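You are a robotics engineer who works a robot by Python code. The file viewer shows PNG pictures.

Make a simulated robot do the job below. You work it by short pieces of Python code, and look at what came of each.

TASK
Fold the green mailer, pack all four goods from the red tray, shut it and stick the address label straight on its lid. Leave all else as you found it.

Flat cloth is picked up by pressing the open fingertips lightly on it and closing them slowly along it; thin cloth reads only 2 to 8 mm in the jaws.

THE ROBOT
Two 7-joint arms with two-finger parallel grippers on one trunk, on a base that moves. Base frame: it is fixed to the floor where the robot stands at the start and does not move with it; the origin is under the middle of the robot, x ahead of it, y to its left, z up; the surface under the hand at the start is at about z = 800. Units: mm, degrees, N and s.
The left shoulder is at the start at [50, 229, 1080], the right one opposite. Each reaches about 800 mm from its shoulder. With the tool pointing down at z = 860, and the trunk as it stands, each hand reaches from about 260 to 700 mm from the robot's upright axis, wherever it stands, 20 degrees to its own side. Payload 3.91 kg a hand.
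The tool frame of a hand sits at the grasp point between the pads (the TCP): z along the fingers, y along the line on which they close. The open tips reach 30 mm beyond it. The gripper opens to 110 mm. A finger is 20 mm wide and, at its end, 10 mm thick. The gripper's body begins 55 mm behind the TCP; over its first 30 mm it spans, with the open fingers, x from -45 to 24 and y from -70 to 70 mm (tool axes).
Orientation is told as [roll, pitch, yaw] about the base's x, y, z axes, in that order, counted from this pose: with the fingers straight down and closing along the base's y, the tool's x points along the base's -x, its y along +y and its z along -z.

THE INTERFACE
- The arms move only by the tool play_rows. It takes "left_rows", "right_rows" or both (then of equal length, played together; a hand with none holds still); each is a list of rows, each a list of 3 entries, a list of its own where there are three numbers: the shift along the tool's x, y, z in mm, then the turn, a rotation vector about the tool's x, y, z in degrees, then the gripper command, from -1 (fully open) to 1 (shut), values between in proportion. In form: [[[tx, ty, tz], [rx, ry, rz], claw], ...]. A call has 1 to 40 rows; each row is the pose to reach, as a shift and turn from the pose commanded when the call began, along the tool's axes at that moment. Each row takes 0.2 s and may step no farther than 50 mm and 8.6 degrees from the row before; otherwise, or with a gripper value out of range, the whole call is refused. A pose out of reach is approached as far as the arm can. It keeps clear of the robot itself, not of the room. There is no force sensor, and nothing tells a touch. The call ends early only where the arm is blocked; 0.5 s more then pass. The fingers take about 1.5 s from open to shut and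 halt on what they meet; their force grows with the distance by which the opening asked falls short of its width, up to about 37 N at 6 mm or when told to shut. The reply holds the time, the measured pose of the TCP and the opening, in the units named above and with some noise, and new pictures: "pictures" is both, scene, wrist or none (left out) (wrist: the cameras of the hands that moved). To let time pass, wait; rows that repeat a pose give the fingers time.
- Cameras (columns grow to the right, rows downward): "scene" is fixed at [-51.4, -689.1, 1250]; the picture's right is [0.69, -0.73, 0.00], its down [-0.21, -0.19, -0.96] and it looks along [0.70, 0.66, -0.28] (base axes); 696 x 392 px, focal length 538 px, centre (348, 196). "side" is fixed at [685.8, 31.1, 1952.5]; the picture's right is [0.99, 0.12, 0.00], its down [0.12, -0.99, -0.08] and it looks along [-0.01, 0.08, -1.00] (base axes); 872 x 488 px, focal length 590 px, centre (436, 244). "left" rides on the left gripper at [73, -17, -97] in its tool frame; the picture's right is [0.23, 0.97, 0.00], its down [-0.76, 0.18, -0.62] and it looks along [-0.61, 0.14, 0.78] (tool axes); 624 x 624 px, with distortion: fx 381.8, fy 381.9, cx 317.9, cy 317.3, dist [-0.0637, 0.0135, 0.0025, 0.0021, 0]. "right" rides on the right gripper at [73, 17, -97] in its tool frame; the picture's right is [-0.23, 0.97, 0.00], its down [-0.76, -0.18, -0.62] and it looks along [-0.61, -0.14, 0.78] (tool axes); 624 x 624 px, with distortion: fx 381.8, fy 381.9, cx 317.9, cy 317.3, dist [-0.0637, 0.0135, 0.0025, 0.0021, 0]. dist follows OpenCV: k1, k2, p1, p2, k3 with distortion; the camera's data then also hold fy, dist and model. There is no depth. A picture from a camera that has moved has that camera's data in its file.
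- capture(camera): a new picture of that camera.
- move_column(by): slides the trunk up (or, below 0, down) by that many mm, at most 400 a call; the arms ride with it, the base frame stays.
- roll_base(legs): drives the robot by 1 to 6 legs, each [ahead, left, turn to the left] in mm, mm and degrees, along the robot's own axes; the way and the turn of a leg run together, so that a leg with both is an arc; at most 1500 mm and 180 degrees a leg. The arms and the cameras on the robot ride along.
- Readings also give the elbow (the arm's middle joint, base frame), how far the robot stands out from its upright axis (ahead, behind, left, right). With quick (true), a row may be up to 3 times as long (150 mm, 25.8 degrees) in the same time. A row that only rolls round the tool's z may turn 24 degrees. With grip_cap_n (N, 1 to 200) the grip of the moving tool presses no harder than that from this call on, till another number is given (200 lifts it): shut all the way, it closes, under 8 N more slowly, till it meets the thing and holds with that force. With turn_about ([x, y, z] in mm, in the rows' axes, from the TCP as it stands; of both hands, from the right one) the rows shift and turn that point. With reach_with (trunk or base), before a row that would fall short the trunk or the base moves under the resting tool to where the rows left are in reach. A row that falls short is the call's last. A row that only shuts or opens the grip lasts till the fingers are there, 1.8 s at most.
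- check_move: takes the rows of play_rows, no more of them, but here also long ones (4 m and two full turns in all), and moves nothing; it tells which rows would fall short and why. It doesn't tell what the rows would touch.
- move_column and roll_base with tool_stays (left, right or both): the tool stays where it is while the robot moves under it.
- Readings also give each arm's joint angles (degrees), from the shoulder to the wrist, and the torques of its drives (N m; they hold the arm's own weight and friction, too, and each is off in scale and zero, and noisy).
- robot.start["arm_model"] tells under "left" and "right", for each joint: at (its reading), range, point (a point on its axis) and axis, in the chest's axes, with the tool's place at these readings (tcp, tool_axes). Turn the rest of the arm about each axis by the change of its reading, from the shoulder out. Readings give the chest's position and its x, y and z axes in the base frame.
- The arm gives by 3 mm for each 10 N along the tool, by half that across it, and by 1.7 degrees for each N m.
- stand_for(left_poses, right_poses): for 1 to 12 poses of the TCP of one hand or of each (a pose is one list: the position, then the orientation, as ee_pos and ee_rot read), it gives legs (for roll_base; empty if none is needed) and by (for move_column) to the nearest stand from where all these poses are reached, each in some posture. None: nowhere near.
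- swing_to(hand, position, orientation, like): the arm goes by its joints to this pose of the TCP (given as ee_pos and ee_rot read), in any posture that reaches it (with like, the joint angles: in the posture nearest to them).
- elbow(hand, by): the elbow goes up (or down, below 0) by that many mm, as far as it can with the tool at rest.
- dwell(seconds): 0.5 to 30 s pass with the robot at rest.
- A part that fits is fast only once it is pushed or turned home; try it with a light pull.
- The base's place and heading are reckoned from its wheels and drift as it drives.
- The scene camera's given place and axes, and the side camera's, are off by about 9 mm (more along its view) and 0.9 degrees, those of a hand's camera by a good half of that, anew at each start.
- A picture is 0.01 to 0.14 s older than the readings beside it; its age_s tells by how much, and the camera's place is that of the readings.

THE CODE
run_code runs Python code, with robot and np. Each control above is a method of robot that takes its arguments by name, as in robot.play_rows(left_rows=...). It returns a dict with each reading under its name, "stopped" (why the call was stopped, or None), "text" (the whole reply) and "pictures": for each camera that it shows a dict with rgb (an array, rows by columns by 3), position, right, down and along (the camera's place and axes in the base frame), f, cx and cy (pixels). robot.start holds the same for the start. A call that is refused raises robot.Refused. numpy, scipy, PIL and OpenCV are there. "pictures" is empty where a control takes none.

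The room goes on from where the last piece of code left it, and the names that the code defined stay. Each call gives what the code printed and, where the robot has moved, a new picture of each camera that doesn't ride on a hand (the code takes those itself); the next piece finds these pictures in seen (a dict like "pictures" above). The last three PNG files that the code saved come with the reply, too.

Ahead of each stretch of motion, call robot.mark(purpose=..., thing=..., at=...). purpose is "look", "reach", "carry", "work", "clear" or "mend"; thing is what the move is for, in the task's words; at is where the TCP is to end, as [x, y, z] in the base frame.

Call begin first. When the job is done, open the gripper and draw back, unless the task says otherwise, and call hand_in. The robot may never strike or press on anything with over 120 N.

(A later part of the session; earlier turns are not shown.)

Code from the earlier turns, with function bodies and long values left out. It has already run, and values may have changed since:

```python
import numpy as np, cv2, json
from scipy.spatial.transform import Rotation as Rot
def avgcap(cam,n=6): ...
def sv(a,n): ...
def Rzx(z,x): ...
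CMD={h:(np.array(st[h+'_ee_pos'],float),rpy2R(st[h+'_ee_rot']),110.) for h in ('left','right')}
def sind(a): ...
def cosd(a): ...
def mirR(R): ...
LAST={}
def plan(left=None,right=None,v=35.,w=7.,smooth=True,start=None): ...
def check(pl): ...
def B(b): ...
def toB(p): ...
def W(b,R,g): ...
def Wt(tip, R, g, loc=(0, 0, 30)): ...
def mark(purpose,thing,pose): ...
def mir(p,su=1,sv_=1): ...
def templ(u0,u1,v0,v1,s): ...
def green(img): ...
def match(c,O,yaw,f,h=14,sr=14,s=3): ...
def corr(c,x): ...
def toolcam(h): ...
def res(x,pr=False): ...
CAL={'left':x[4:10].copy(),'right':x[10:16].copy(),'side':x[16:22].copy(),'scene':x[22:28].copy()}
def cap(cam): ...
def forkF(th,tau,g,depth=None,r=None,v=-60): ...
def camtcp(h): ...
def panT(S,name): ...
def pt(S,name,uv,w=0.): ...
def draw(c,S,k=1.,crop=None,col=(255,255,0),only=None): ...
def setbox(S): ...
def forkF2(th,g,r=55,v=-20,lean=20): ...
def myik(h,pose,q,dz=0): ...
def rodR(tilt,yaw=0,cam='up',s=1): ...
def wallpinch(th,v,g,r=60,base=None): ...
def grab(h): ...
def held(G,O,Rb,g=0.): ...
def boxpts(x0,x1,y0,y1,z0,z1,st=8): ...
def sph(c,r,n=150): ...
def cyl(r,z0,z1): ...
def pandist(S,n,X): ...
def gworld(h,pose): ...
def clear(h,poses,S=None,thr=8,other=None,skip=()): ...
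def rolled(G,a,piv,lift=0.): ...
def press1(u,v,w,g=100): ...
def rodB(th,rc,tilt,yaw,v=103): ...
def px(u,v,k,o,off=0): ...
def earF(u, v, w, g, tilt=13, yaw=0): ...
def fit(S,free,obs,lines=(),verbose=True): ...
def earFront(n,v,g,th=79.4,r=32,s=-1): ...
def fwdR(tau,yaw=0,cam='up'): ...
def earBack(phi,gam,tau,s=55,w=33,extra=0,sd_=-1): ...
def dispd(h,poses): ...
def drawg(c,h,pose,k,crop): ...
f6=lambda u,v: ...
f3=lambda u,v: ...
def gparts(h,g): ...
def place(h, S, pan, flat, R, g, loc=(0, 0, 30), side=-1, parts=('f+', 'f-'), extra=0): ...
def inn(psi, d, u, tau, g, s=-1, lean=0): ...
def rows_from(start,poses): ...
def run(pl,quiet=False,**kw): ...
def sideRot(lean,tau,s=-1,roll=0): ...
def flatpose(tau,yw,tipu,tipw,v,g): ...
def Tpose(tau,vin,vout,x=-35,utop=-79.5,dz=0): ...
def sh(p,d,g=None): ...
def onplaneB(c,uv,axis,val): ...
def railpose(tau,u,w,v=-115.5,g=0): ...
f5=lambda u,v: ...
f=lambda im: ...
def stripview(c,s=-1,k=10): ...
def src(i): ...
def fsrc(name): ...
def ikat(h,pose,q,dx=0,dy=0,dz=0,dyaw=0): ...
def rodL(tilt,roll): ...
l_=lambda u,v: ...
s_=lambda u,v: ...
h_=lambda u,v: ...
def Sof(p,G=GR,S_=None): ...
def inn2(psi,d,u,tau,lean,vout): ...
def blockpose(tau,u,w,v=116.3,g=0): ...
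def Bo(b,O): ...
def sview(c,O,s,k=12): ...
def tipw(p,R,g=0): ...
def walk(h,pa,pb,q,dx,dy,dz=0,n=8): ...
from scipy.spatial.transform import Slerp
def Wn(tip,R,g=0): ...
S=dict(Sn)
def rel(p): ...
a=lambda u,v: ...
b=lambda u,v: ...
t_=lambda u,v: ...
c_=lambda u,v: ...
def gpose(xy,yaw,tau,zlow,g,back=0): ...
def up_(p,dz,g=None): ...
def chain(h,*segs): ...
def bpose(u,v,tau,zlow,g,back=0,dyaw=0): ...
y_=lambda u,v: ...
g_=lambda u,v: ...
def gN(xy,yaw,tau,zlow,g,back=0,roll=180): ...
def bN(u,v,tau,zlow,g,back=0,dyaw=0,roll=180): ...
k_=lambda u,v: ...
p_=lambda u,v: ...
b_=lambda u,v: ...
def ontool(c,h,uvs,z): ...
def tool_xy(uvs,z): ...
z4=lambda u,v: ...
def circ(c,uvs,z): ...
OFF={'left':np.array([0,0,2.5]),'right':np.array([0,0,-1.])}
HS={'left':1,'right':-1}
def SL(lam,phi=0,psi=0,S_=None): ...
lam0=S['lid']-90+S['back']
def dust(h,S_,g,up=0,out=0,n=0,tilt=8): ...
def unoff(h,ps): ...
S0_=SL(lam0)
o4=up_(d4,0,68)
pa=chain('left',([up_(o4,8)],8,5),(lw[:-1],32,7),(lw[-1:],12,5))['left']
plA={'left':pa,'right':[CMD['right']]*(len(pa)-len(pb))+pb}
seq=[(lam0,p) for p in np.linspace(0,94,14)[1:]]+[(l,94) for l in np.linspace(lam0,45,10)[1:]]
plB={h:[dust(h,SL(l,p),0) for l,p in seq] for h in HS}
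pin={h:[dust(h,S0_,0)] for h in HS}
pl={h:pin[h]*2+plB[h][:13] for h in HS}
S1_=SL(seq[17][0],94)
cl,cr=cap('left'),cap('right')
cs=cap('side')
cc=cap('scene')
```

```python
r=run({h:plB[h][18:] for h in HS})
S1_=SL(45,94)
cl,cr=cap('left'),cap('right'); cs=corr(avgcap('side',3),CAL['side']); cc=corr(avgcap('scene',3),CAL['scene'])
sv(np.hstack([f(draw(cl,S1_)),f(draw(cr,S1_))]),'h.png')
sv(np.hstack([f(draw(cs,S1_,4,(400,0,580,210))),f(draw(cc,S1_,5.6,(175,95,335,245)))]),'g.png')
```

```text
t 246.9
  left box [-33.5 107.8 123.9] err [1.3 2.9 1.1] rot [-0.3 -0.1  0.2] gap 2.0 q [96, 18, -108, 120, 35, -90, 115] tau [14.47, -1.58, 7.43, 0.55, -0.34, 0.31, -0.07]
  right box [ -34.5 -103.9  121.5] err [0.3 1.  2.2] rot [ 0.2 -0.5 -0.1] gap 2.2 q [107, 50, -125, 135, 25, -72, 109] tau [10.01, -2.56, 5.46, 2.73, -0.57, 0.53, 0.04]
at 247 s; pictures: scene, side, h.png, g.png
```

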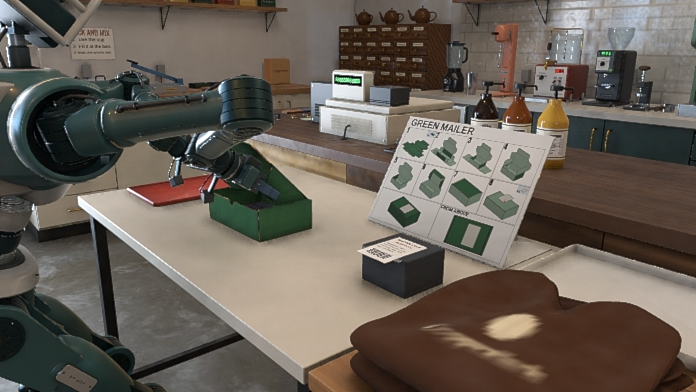

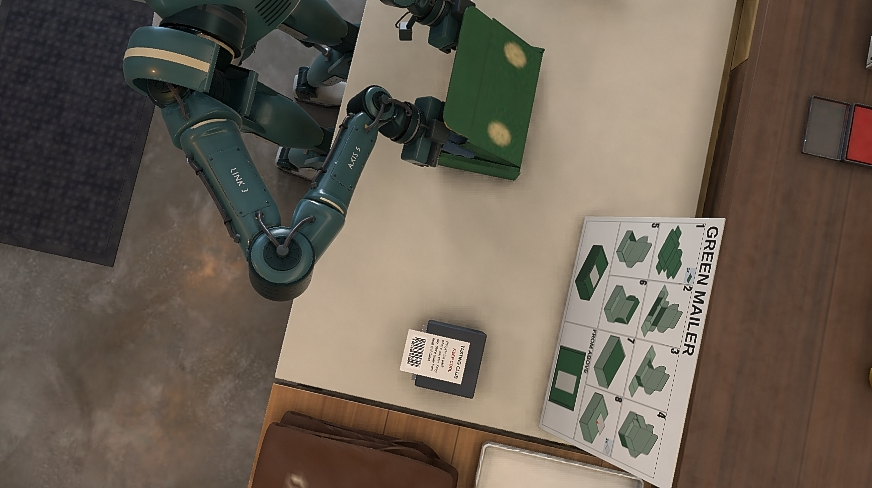

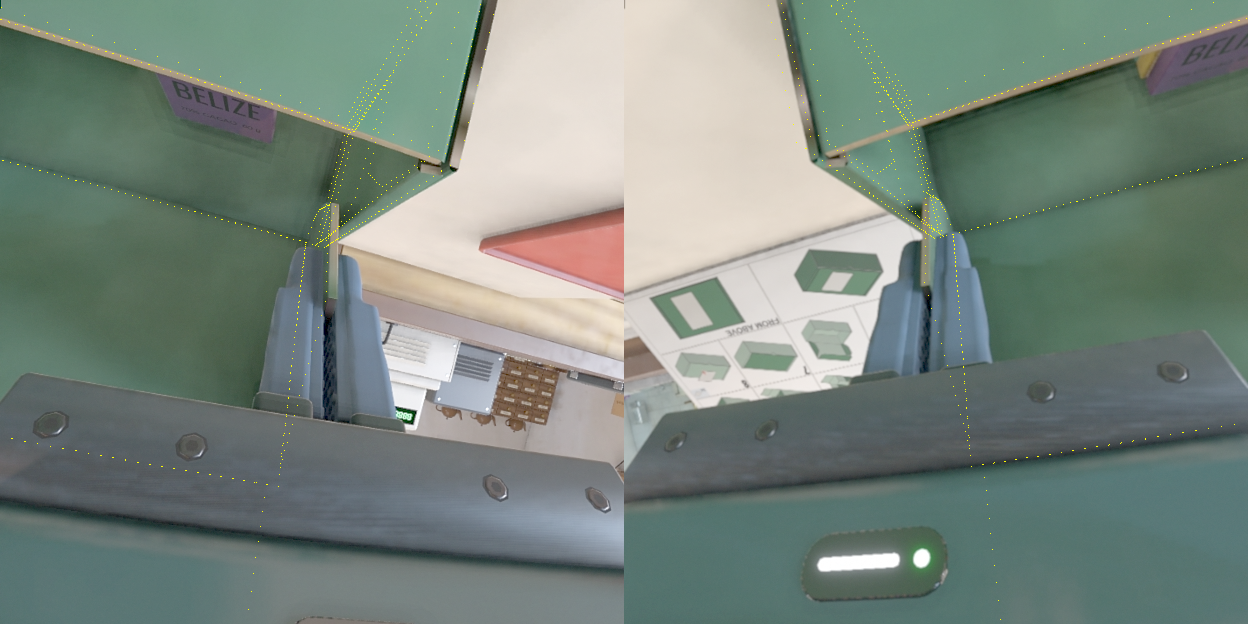

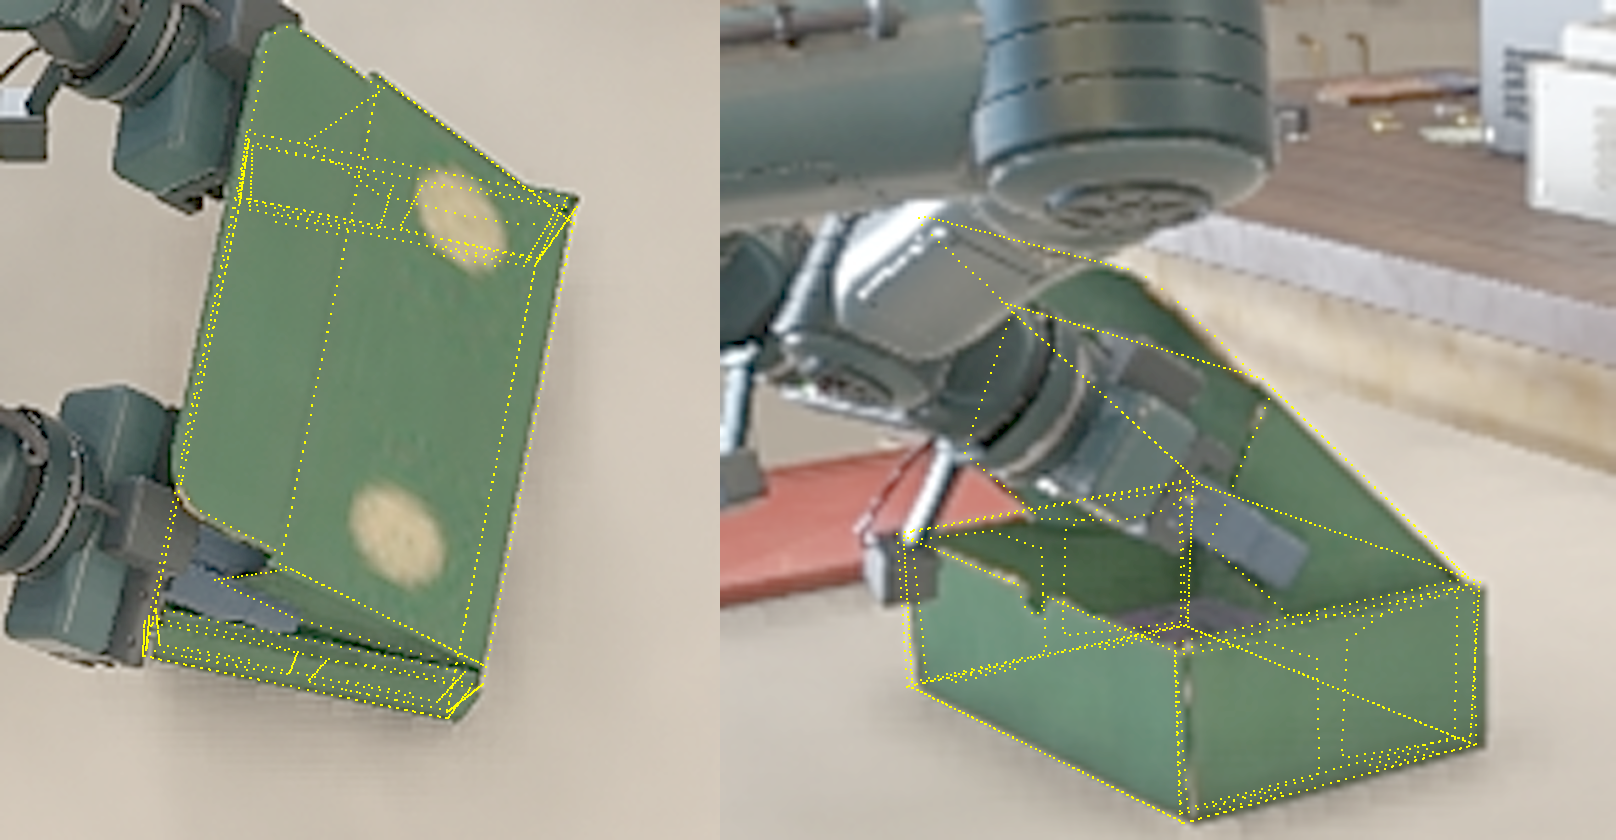

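```python
op={h:[dust(h,S1_,17)] for h in HS}
ex={h:[dust(h,S1_,17,up=30,out=31,tilt=-6)] for h in HS}
plx=plan(**ex,v=11,w=4,start={h:op[h][0] for h in HS})
pl={h:op[h]*2+plx[h] for h in HS}
Sn=dict(S,back=90); Sn['x'],Sn['y']=B((6,0,0))[:2]
for h in HS: print(clear(h,unoff(h,pl[h]),SL(45,89,0,Sn),9))
assert check(pl)
mark('clear','green mailer: dust flaps',ex['left'][0])
r=run(pl)
S=Sn; setbox(S); S1_=SL(44,89)
cl,cr=cap('left'),cap('right'); cs=corr(avgcap('side',3),CAL['side']); cc=corr(avgcap('scene',3),CAL['scene'])
sv(np.hstack([f(draw(cl,S1_)),f(draw(cr,S1_))]),'h.png')
sv(np.hstack([f(draw(cs,S1_,4,(400,0,580,210))),f(draw(cc,S1_,5.6,(175,95,335,245)))]),'g.png')
```

```text
f+/dustL 1@3[0-6]
f-/dustR 1@3[0-6]
t 249.0
  left box [-74.5 103.4 127.7] err [-1.5  0.2  0.3] rot [-0.1 -0.3 -0.1] gap 17.2 q [95, 20, -101, 123, 51, -89, 111] tau [16.47, 0.27, 7.78, -0.13, -0.66, -0.08, 0.0]
  right box [ -73.4 -102.7  125.7] err [-0.4  0.6  1.8] rot [ 0.  -0.2  0. ] gap 17.2 q [113, 52, -123, 138, 47, -69, 101] tau [9.29, -2.37, 5.16, 0.6, -0.67, -0.21, 0.13]
at 249 s; pictures: scene, side, h.png, g.png
```

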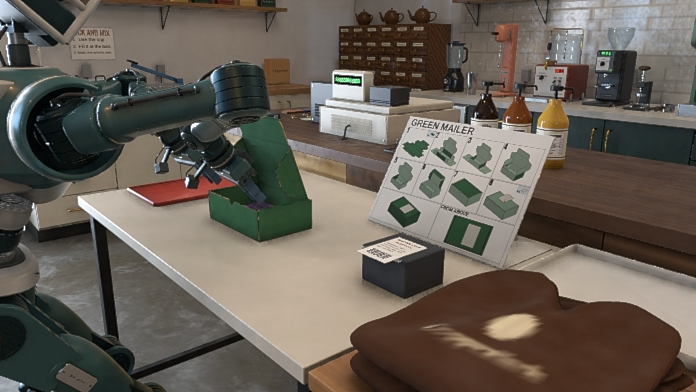

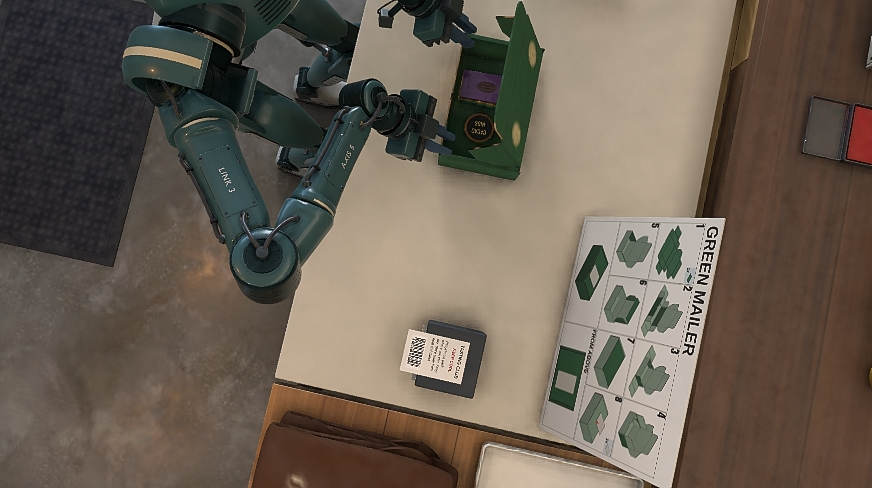

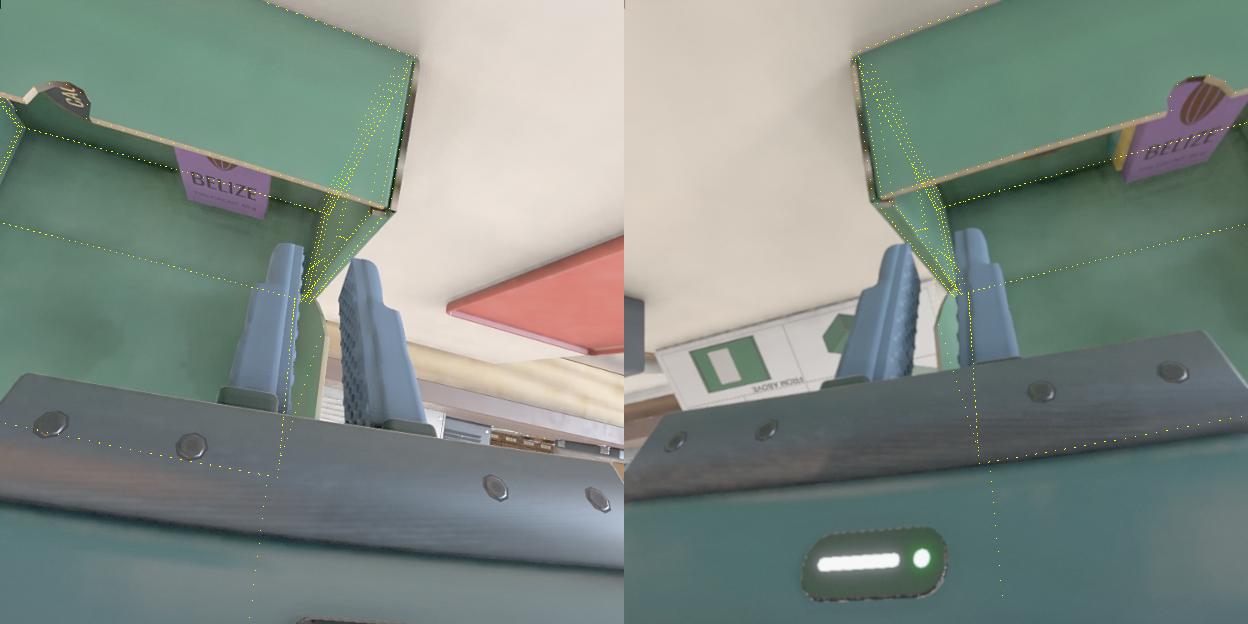

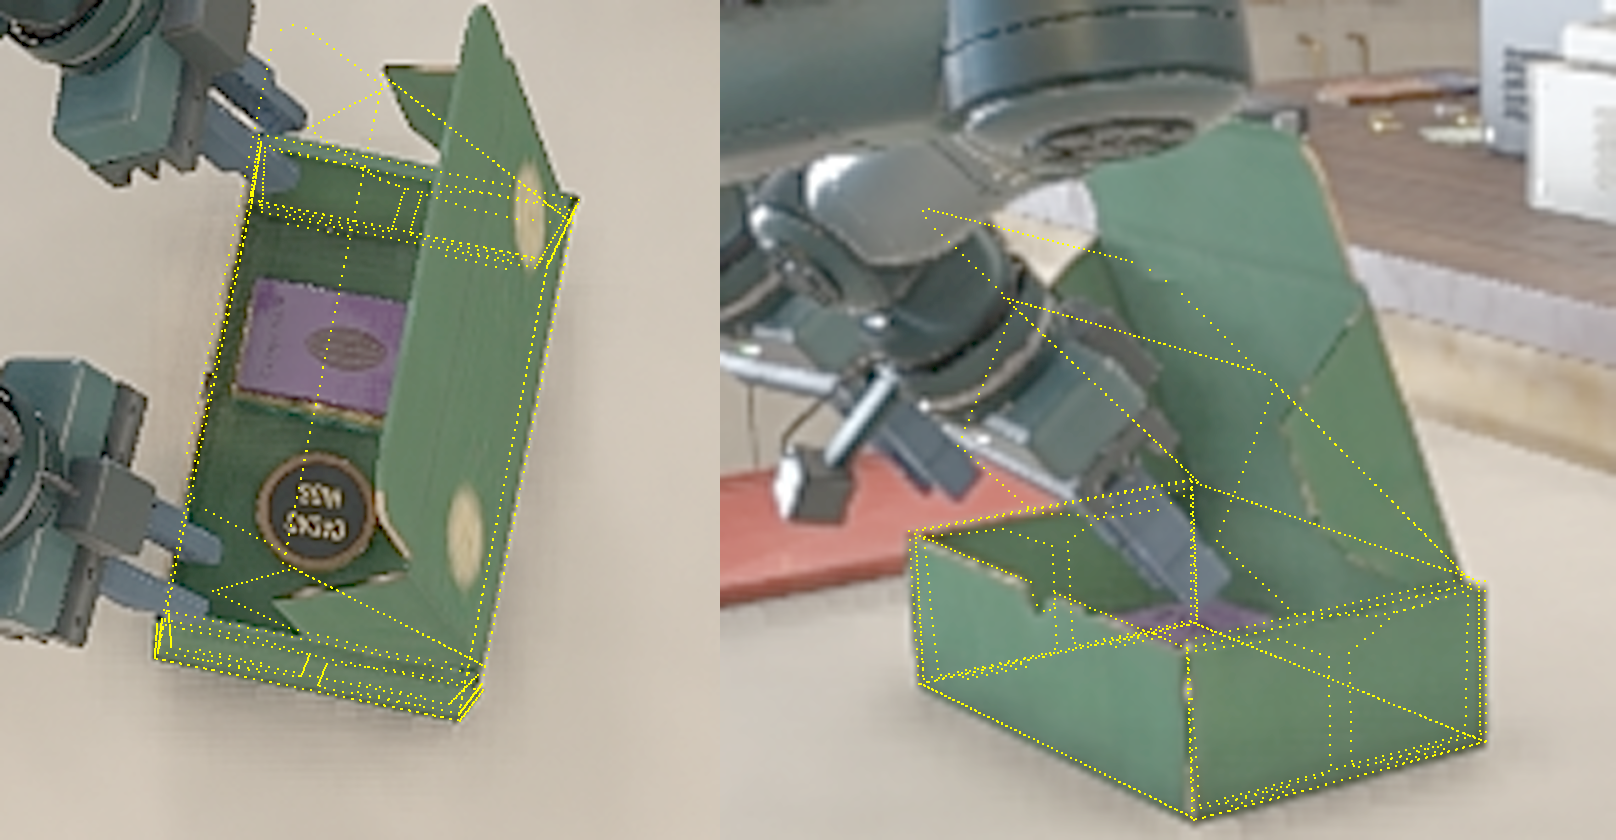

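```python
cl,cr=corr(avgcap('left',6),CAL['left']),corr(avgcap('right',6),CAL['right'])
s_=lambda u,v:px(u,v,4,(400,0)); c_=lambda u,v:px(u,v,5.6,(175,95),720)
ob=[(cs,'dustL',(270,174),s_(384,66)),(cs,'dustR',(270,-174),s_(274,604)),(cs,'lid',(299,-108),s_(409,570)),(cs,'tuck',(362,97),s_(484,5)),(cs,'lid',(150.5,-108),s_(482,668)),(cs,'sideR',(-77,-194.5),s_(157,658)),(cs,'sideL',(77,194.5),s_(578,197)),
(cc,'lid',(299,-108),c_(1366,293)),(cc,'dustR',(270,-174),c_(1285,418)),(cc,'dustR',(216,-174),c_(1318,523)),(cc,'base',(-76,-119.5),c_(1195,820)),(cc,'lid',(299,108),c_(1098,232)),
(cl,'base',(-76,119.5),(416,58)),(cl,'sideL',(-77,194.5),(394,211)),(cr,'base',(-76,-119.5),(853-624,58)),(cr,'sideR',(-77,-194.5),(874-624,203))]
Sx=fit(SL(20,75),['x','y','yaw','lid','back','dustL','dustR'],ob)
sv(np.hstack([f(draw(cl,None,7,(270,240,390,420))),f(draw(cl,Sx,7,(290,240,350,420))),f(draw(cr,None,7,(290,230,390,410)))]),'h.png')
sv(np.hstack([f(draw(cs,Sx,4,(400,0,580,210))),f(draw(cc,Sx,5.6,(175,95,335,245)))]),'g.png')
```

```text
{'x': 764.4, 'y': 396.0, 'yaw': -4.5, 'lid': 17.5, 'back': 92.2, 'dustL': 80.0, 'dustR': 78.3} res [-1, 0, 1, -1, 1, -1, -1, 0, 0, -1, 1, -9, 0, 0, 0, -2, 0, 0, 1, 1, 1, 0, -1, -3, -2, 0, -5, -2, 1, -1, 1, -2]
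at 249 s; pictures: h.png, g.png
```

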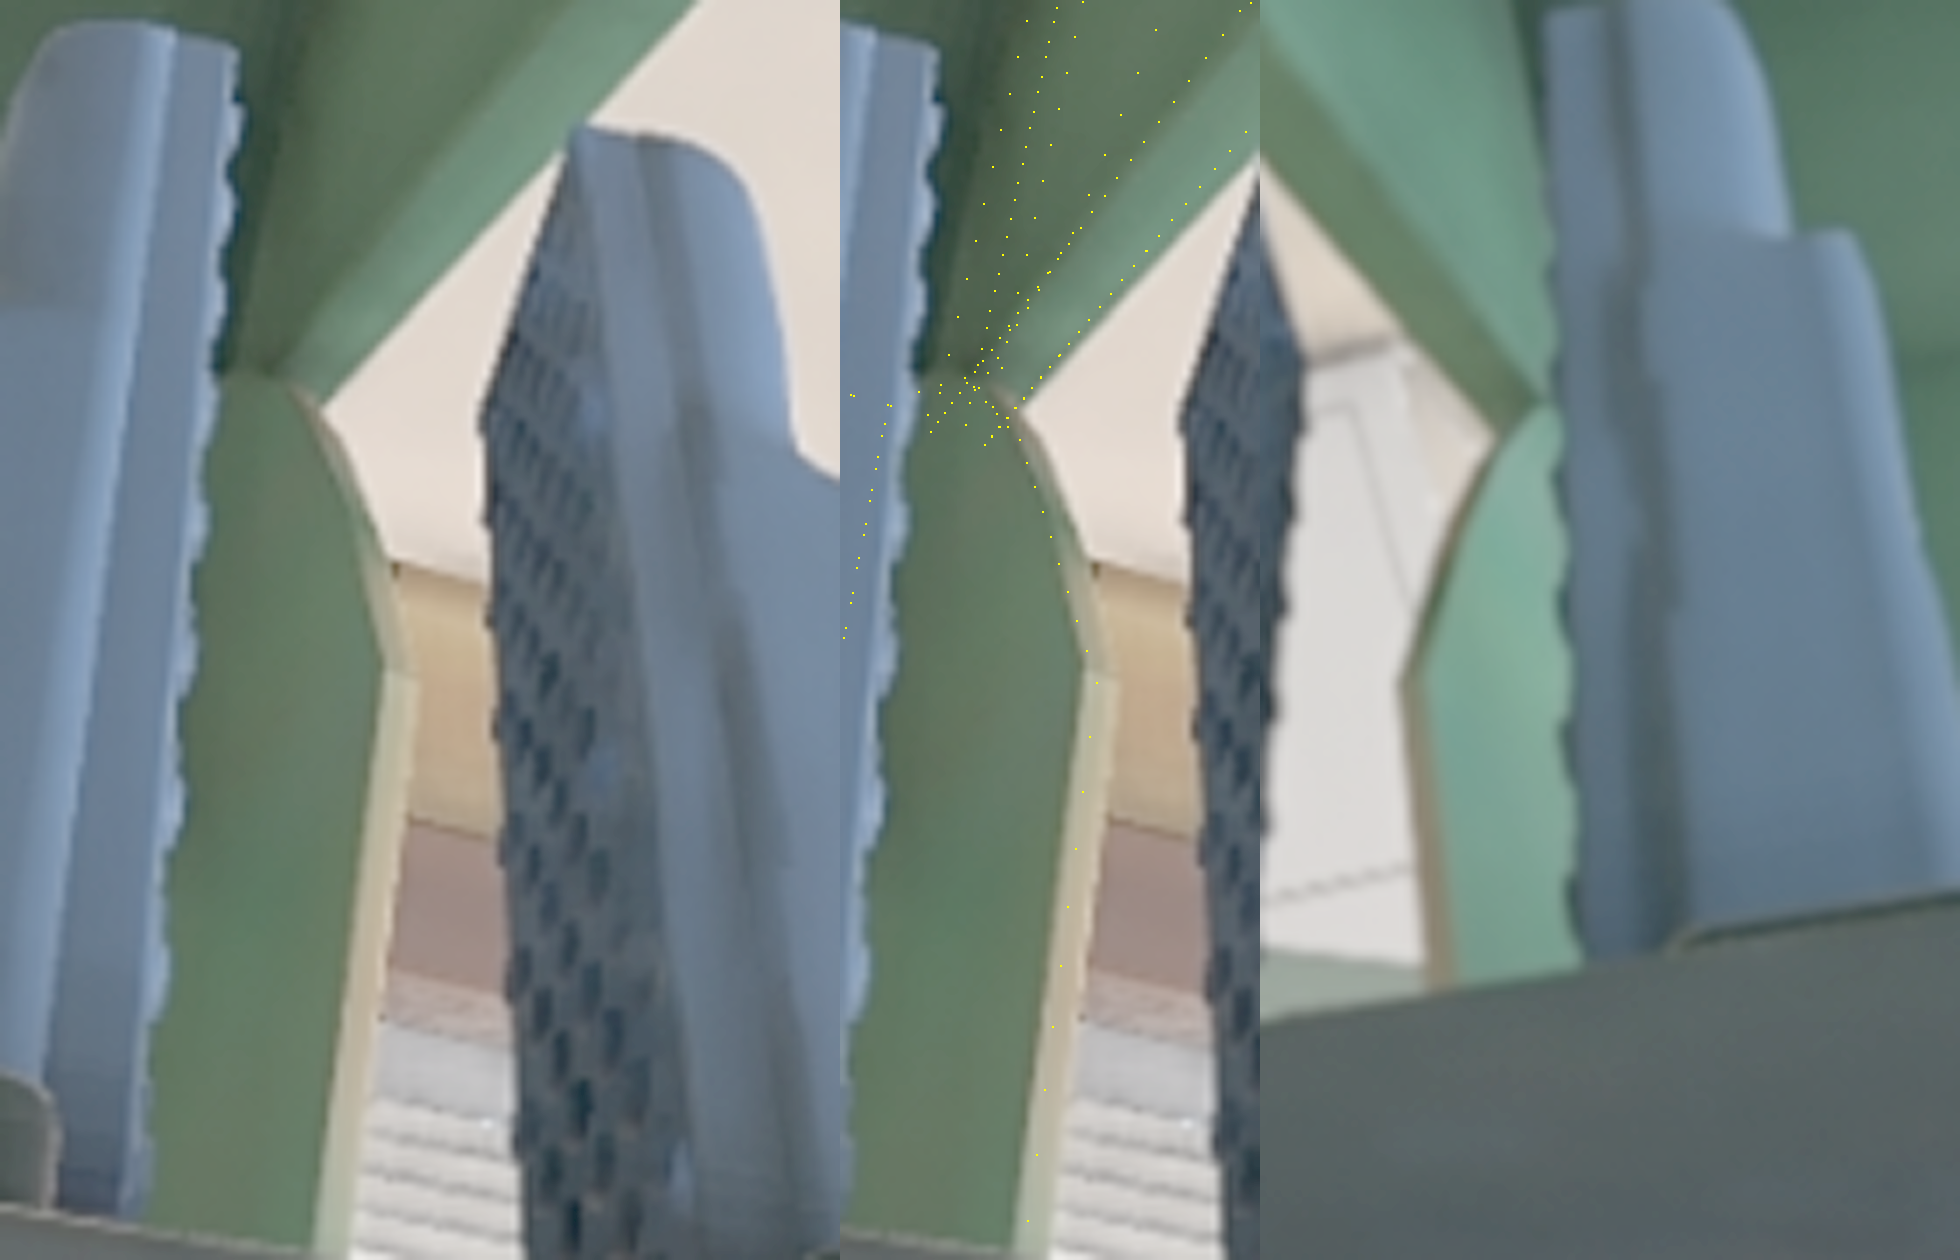

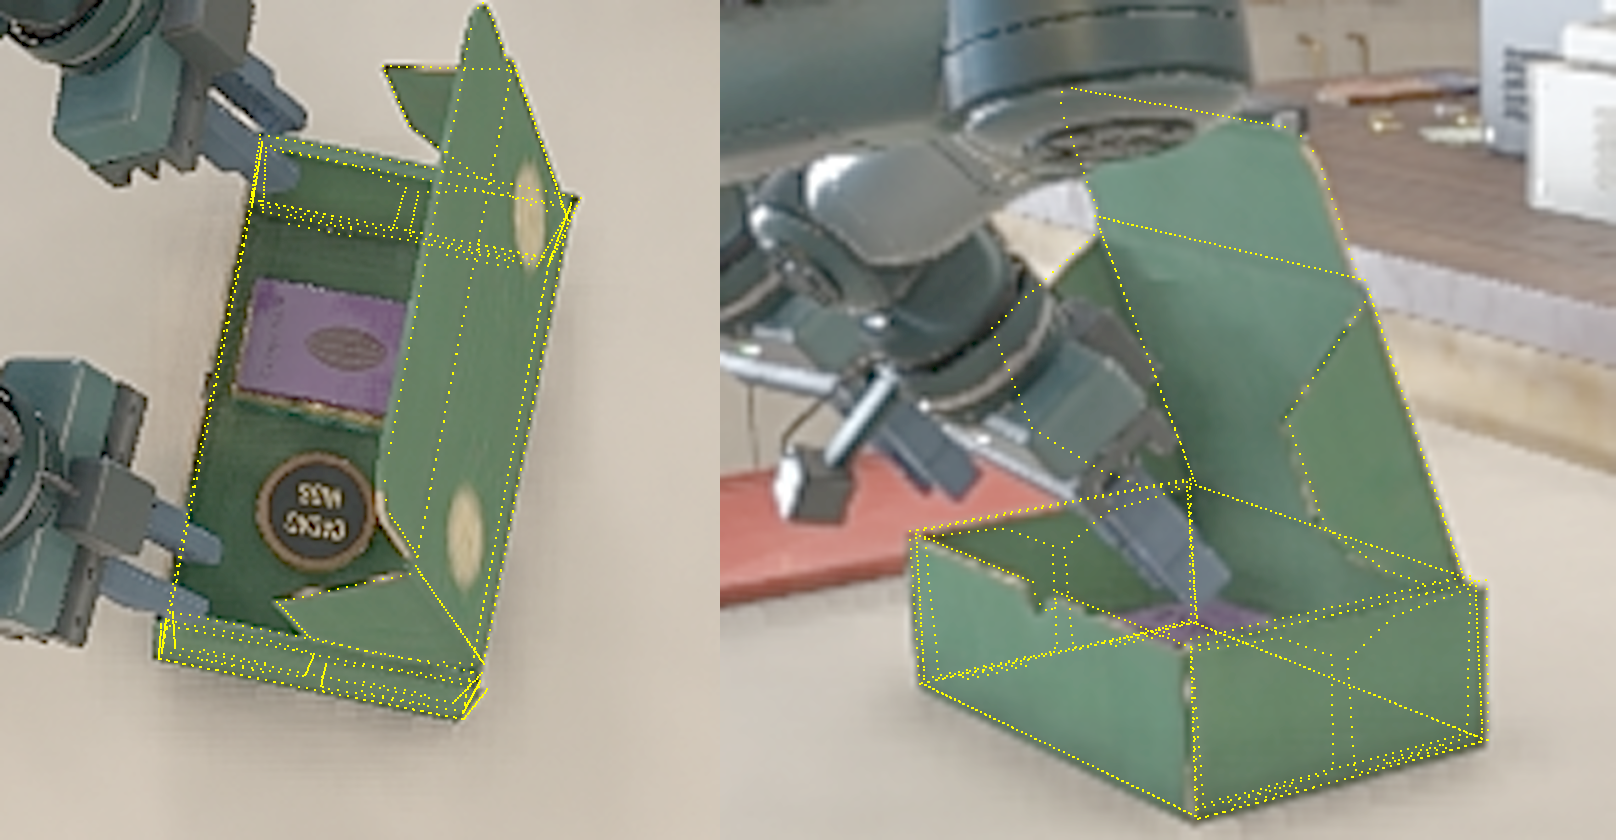

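```python
S=dict(Sx,back=90.5,lid=19.3,x=Sx['x']-0.8); setbox(S)
LAM=19.8
def tuckp(S_,g,t=22,v=-25,n=0,h='right'):
    Rp,_=panT(S_,'tuck'); R=Rzx(Rp@[-1,0,0],Rp@[0,-1,0])
    return tipw(pt(S_,'tuck',(299+t,v))+Rp[:,2]*n+OFF[h],R,float(g))
Sc=SL(LAM,79.5,0)
pR=CMD['right']; tp=tuckp(Sc,26,t=88)
sl=Slerp([0,1],Rot.from_matrix([pR[1],tp[1]]))
def tipB(b,R,g,h): return tipw(B(b)+OFF[h],R,float(g))
rw=[tipB((-62,-100,160),sl(0.18).as_matrix(),22,'right'),tipB((-48,-70,245),sl(0.62).as_matrix(),26,'right'),tipB((-22,-36,298),sl(0.95).as_matrix(),26,'right'),tuckp(Sc,26,t=82,n=2),tuckp(Sc,26,t=55)]
pa=chain('right',(rw,26,7.5),([tuckp(Sc,26)],14,5))
print(len(pa['right']),clear('right',unoff('right',pa['right']),Sc,12,other=CMD['left']))
seqT=[(LAM+1.5*p/82,p) for p in np.linspace(0,82,12)[1:]]
cre=[tuckp(SL(l,80,p),0) for l,p in seqT]
back_=[tuckp(SL(LAM+1.5,80,p),0) for p in (75,67,59,51,44)]
print(clear('right',unoff('right',[(p[0],p[1],2.7) for p in cre]),[SL(l,80,p) for l,p in seqT],12,other=CMD['left']))
print(check({'right':pa['right']+cre+back_}))
q=np.array(LAST['r']['right_joint angles'])
for i,p in enumerate(pa['right']+cre):
    q,e,a_,pts=myik('right',p,q)
    if i%4==0 or i==len(pa['right'])+10: print(i,np.round(q),round(e))
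```

```text
18 f+/tuck 11@13[13-17]; f-/tuck 12@16[14-17]
f+/tuck 0@5[0-10]; f-/tuck 0@0[0-10]; wrist/other 24@6[6-6]
True
0 [ 89.  57. -93. 137.  49. -81.  83.] 0
4 [104.  55. -88. 130.  75. -83.  46.] 0
8 [115.  46. -90. 117.  91. -86.  11.] 0
12 [121.  32. -93.  98. 100. -91. -23.] 0
16 [114.  30. -94.  95.  94. -88. -26.] 0
20 [110.  37. -94. 118.  66. -83.  -8.] 0
24 [ 89.  39. -93. 134.  14. -94.   3.] 0
28 [ 23.  27. -52. 128. -54. -63. -22.] 0
at 249 s; pictures: scene, side
```

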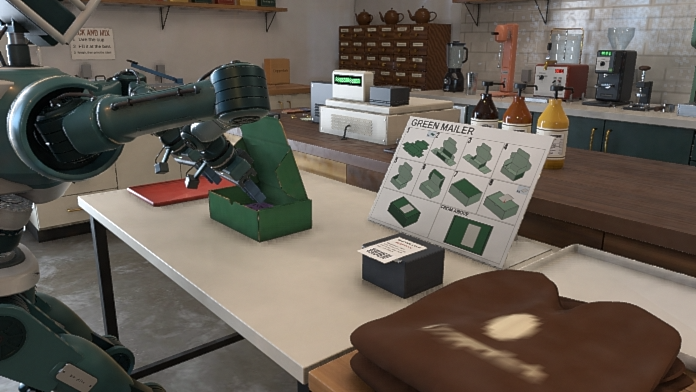

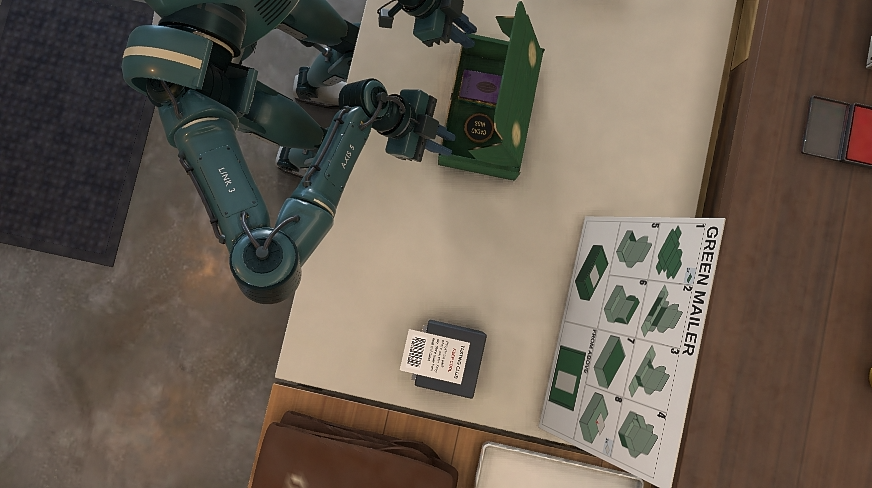

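```python
def tuckp(S_,g,t=22,v=-32,n=0,h='right',yaw=14):
    Rp,_=panT(S_,'tuck'); R=Rzx(Rp@[-cosd(yaw),sind(yaw),0],Rp@[-sind(yaw),-cosd(yaw),0])
    return tipw(pt(S_,'tuck',(299+t,v))+Rp[:,2]*n+OFF[h],R,float(g))
tp=tuckp(Sc,26,t=88); sl=Slerp([0,1],Rot.from_matrix([pR[1],tp[1]]))
rw=[tipB((-62,-102,160),sl(0.18).as_matrix(),22,'right'),tipB((-48,-82,245),sl(0.62).as_matrix(),26,'right'),tipB((-22,-52,300),sl(0.95).as_matrix(),26,'right'),tuckp(Sc,26,t=84,v=-44,n=2),tuckp(Sc,26,t=55,v=-39)]
pa=chain('right',(rw,26,7.5),([tuckp(Sc,26)],14,5))
print(len(pa['right']),clear('right',unoff('right',pa['right']),Sc,12,other=CMD['left']))
seqT=[(LAM+1.5*p/80,p) for p in np.linspace(0,80,12)[1:]]
cre=[tuckp(SL(l,80,p),0) for l,p in seqT]
print(clear('right',unoff('right',[(p[0],p[1],2.7) for p in cre]),[SL(l,80,p) for l,p in seqT],12,other=CMD['left']))
assert check({'right':pa['right']+cre})
q=np.array(LAST['r']['right_joint angles'])
for i,p in enumerate(pa['right']+cre):
    q,e,a_,pts=myik('right',p,q)
    if i>len(pa['right'])+4: print(i,np.round(q),round(e),np.round(pts[3]+[0,0,1101]))
mark('reach','green mailer: tuck flap',pa['right'][-1])
r=run(pa); print(rel(r['right_elbow']))
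cr=cap('right'); cc=cap('scene')
sv(np.hstack([f(draw(cr,Sc)),f(draw(cc,Sc,3.9,(185,85,345,245)))]),'h.png')
```

```text
18 f+/tuck 10@13[13-17]; f-/tuck 12@17[14-17]
f+/tuck 0@0[0-10]; f-/tuck 0@1[0-10]
23 [ 82.  51. -78. 134.  30. -72. -11.] 0 [ 258. -458. 1076.]
24 [ 73.  51. -75. 137.  16. -72. -11.] 0 [ 251. -459. 1046.]
25 [ 63.  51. -72. 138.   1. -70. -12.] 0 [ 240. -458. 1011.]
26 [ 52.  50. -67. 137. -13. -66. -13.] 0 [ 223. -454.  976.]
27 [ 42.  48. -63. 135. -27. -61. -13.] 0 [ 203. -449.  944.]
28 [ 33.  46. -59. 132. -42. -54. -10.] 0 [ 184. -441.  917.]
t 253.2
  right box [  7.5 -39.6 265.6] err [-0.4 -0.2  1.1] rot [-0.  -0.1  0.2] gap 25.4 q [124, 38, -110, 100, 108, -66, -35] tau [12.14, -1.85, 6.38, -1.95, -0.13, 0.17, 0.07]
[ 270. -407. 1236.]
at 253 s; pictures: scene, side, h.png
```

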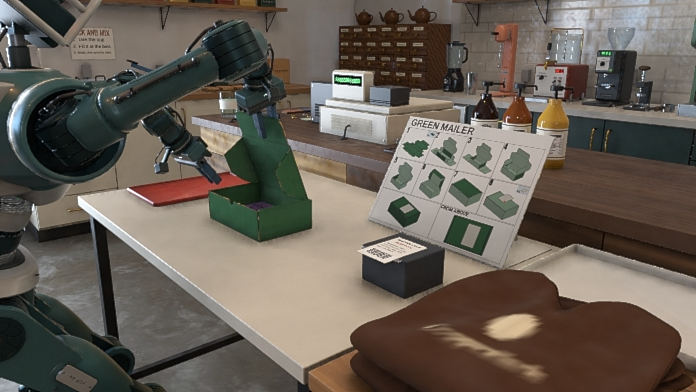

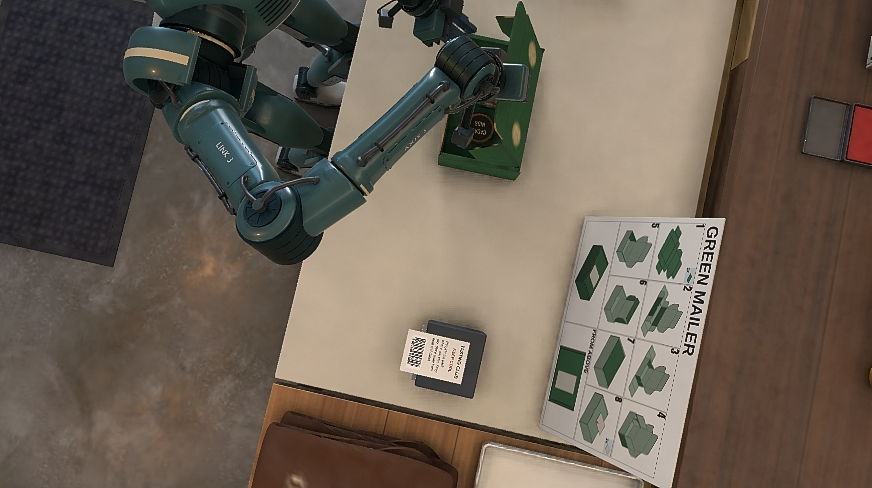

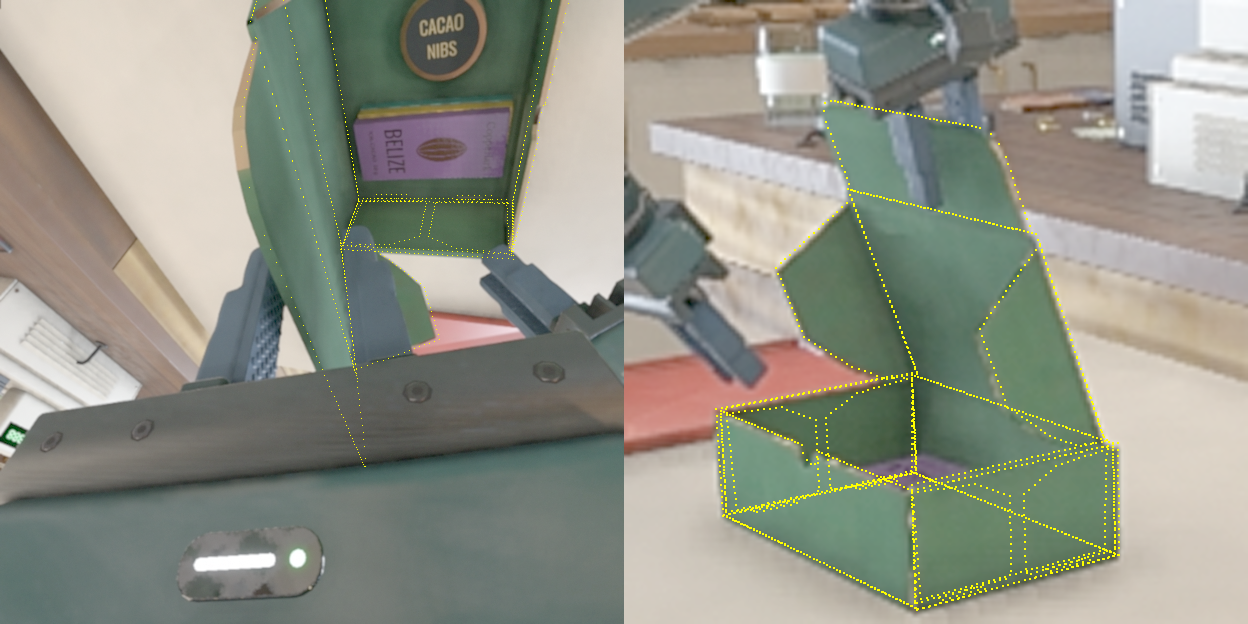

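```python
mark('work','green mailer: tuck flap',cre[-1])
r=run({'right':[tuckp(Sc,0)]*2+cre[:8]}); print(rel(r['right_elbow']))
if r['stopped'] is None and r['right_elbow'][2]>960:
    r=run({'right':cre[8:]}); print(rel(r['right_elbow']))
Sc2=SL(LAM+1.5,80,80)
cr=cap('right'); cl=cap('left'); cc=cap('scene'); cs=cap('side')
sv(np.hstack([f(draw(cr,Sc2)),f(draw(cl,Sc2)),f(draw(cc,Sc2,3.9,(175,85,335,245)))]),'h.png')
```

```text
t 256.0
  right box [-28.  -38.8 226.3] err [-0.2  0.6  1.3] rot [ 0.1 -0.2 -0. ] gap 2.3 q [110, 48, -121, 138, 0, -70, 21] tau [9.68, -1.93, 4.68, 1.02, -0.59, 0.05, 0.03]
[ 264. -444. 1162.]
t 257.0
  right box [-29.5 -36.9 206. ] err [-0.7  2.5  1.1] rot [-0.2 -0.1  0.4] gap 2.3 q [94, 45, -125, 133, -37, -82, 25] tau [9.78, -0.28, 4.16, 2.46, -0.77, -0.2, 0.11]
[ 284. -436. 1100.]
at 257 s; pictures: scene, side, h.png
```

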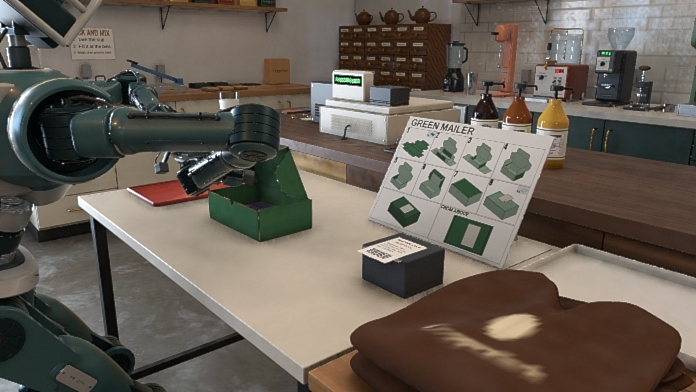

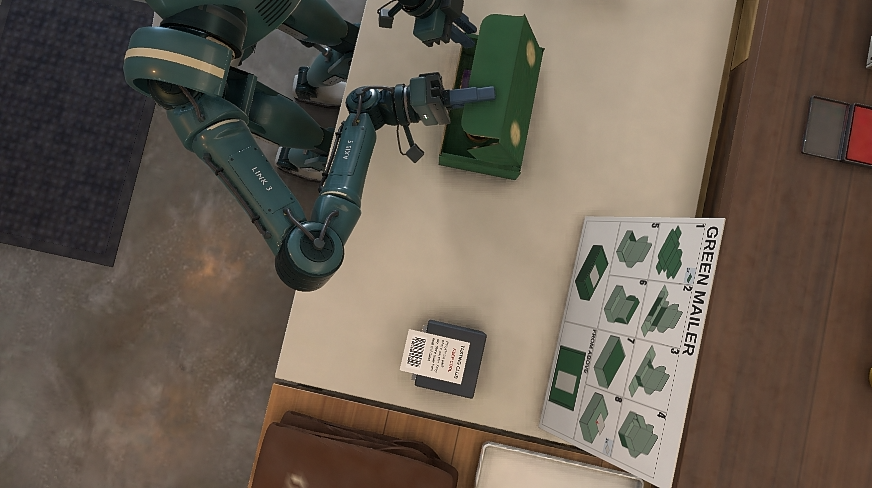

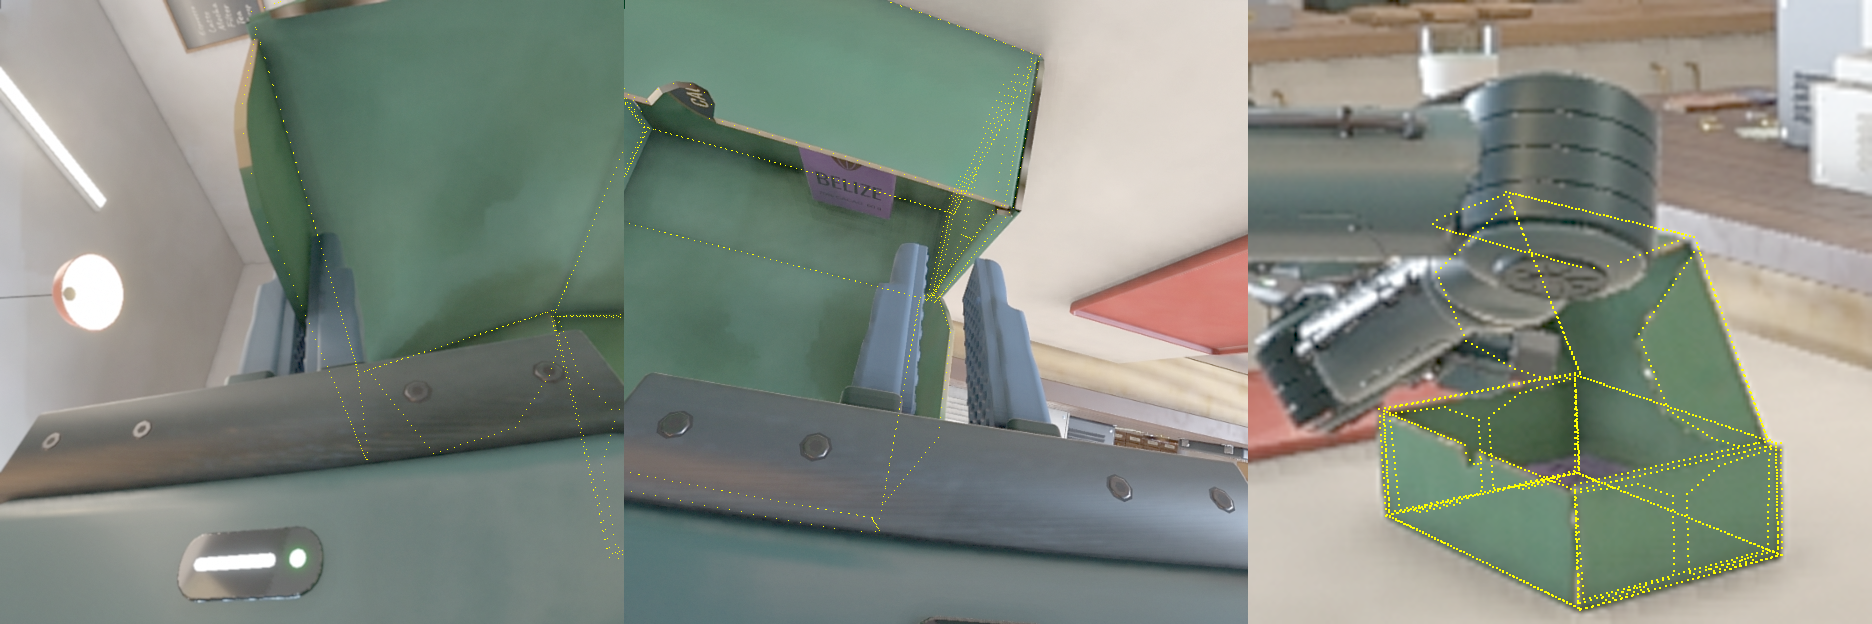

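```python
cl=corr(avgcap('left',3),CAL['left']); cc=corr(avgcap('scene',4),CAL['scene']); cs=corr(avgcap('side',3),CAL['side'])
sv(np.hstack([f(draw(cs,None,4,(420,0,560,200))),f(draw(cc,None,6.4,(200,125,325,250))),f(draw(cl,None,2,(270,30,450,430)))]),'g.png')
```

```text
at 257 s; pictures: g.png
```

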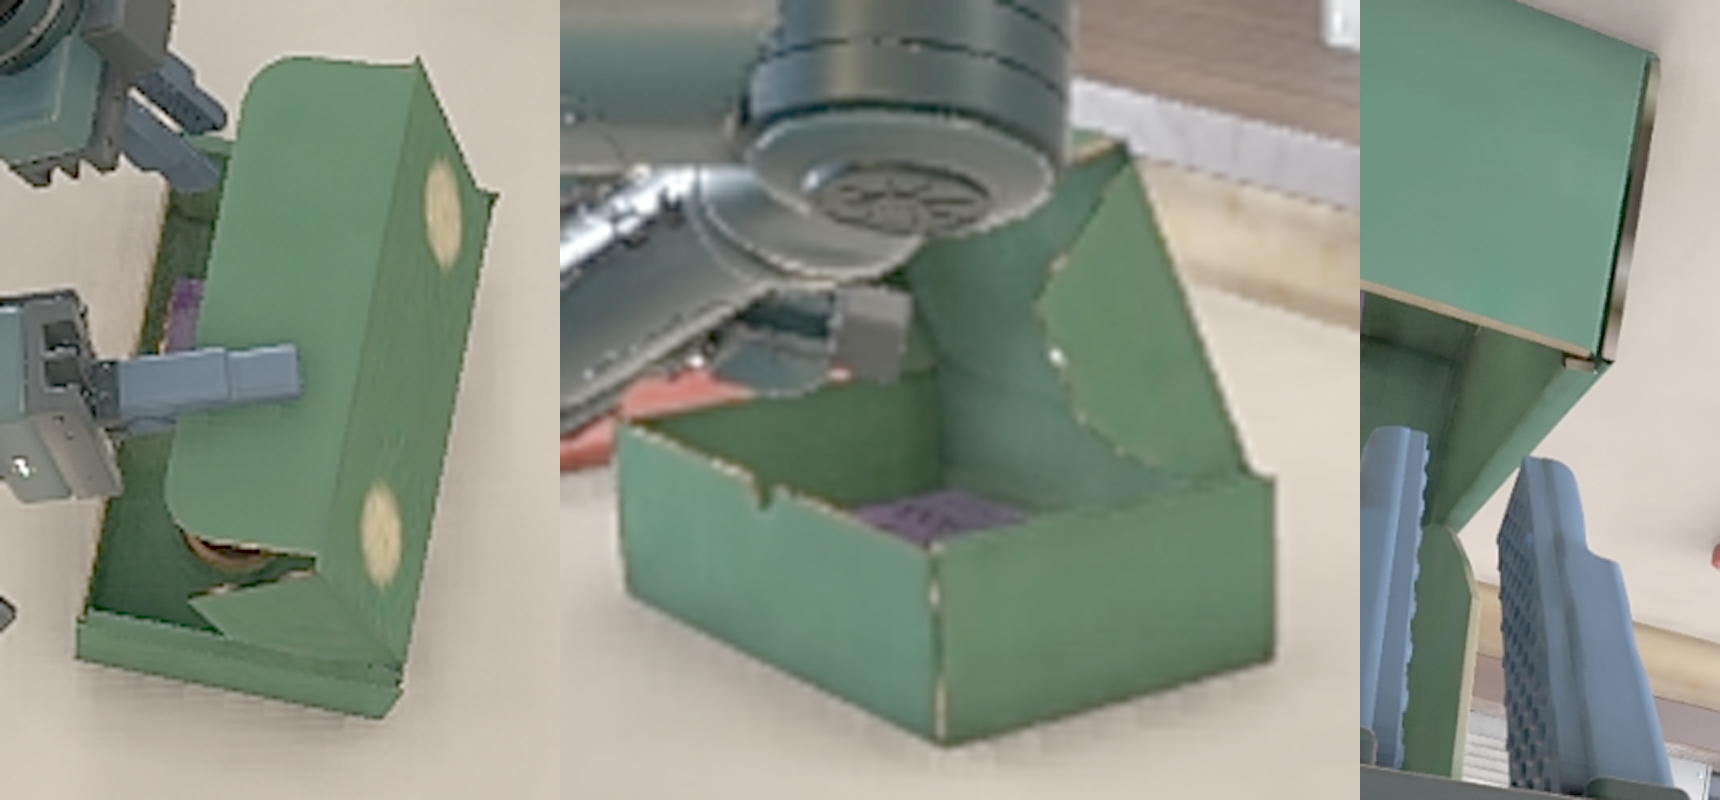

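```python
s_=lambda u,v:px(u,v,4,(420,0)); c_=lambda u,v:px(u,v,6.4,(200,125),560); l_=lambda u,v:px(u,v,2,(270,30),1360)
ob=[(cs,'dustR',(270,-174),s_(190,600)),(cs,'dustR',(292,-108),s_(316,572)),(cs,'lid',(299,108),s_(418,57),-1),(cs,'lid',(150.5,-108),s_(402,668)),(cs,'sideR',(-77,-194.5),s_(77,658)),(cs,'sideL',(77,194.5),s_(498,195)),(cs,'sideR',(77,-194.5),s_(383,718)),
(cc,'lid',(299,-108),c_(1126,143)),(cc,'dustR',(270,-174),c_(1036,303)),(cc,'dustR',(216,-174),c_(1077,420)),(cc,'base',(-76,-119.5),c_(944,745)),(cc,'base',(76,-119.5),c_(1274,658)),
(cl,'base',(-76,119.5),l_(1656,58)),(cl,'sideL',(-77,194.5),l_(1611,361)),(cl,'dustL',(216,174),l_(1474,597))]
Sy=fit(SL(21.3,80,80),['x','y','yaw','lid','dustL','dustR'],ob)
ob0=[(cl,'dustL',(216,174),px(400,675,7,(270,240)))]
print('before',fit(dict(S,dustL=80),['dustL'],ob0)['dustL'],S['x'],S['y'],S['yaw'],S['lid'])
```

```text
{'x': 762.8, 'y': 397.0, 'yaw': -5.3, 'lid': 22.2, 'dustL': 81.2, 'dustR': 78.1} res [-2, 0, 1, -1, 1, 1, 0, -1, -1, -10, 0, 1, 4, -8, -1, -1, -1, -1, 1, 0, -1, 0, -1, 0, 0, 0, -2, -1, 0, 0]
{'dustL': 79.4} res [0, 1]
before 79.3558069929864 763.5813634639121 395.97528537297364 -4.531098350907721 19.3
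at 257 s; pictures: none, as the robot has not moved
```

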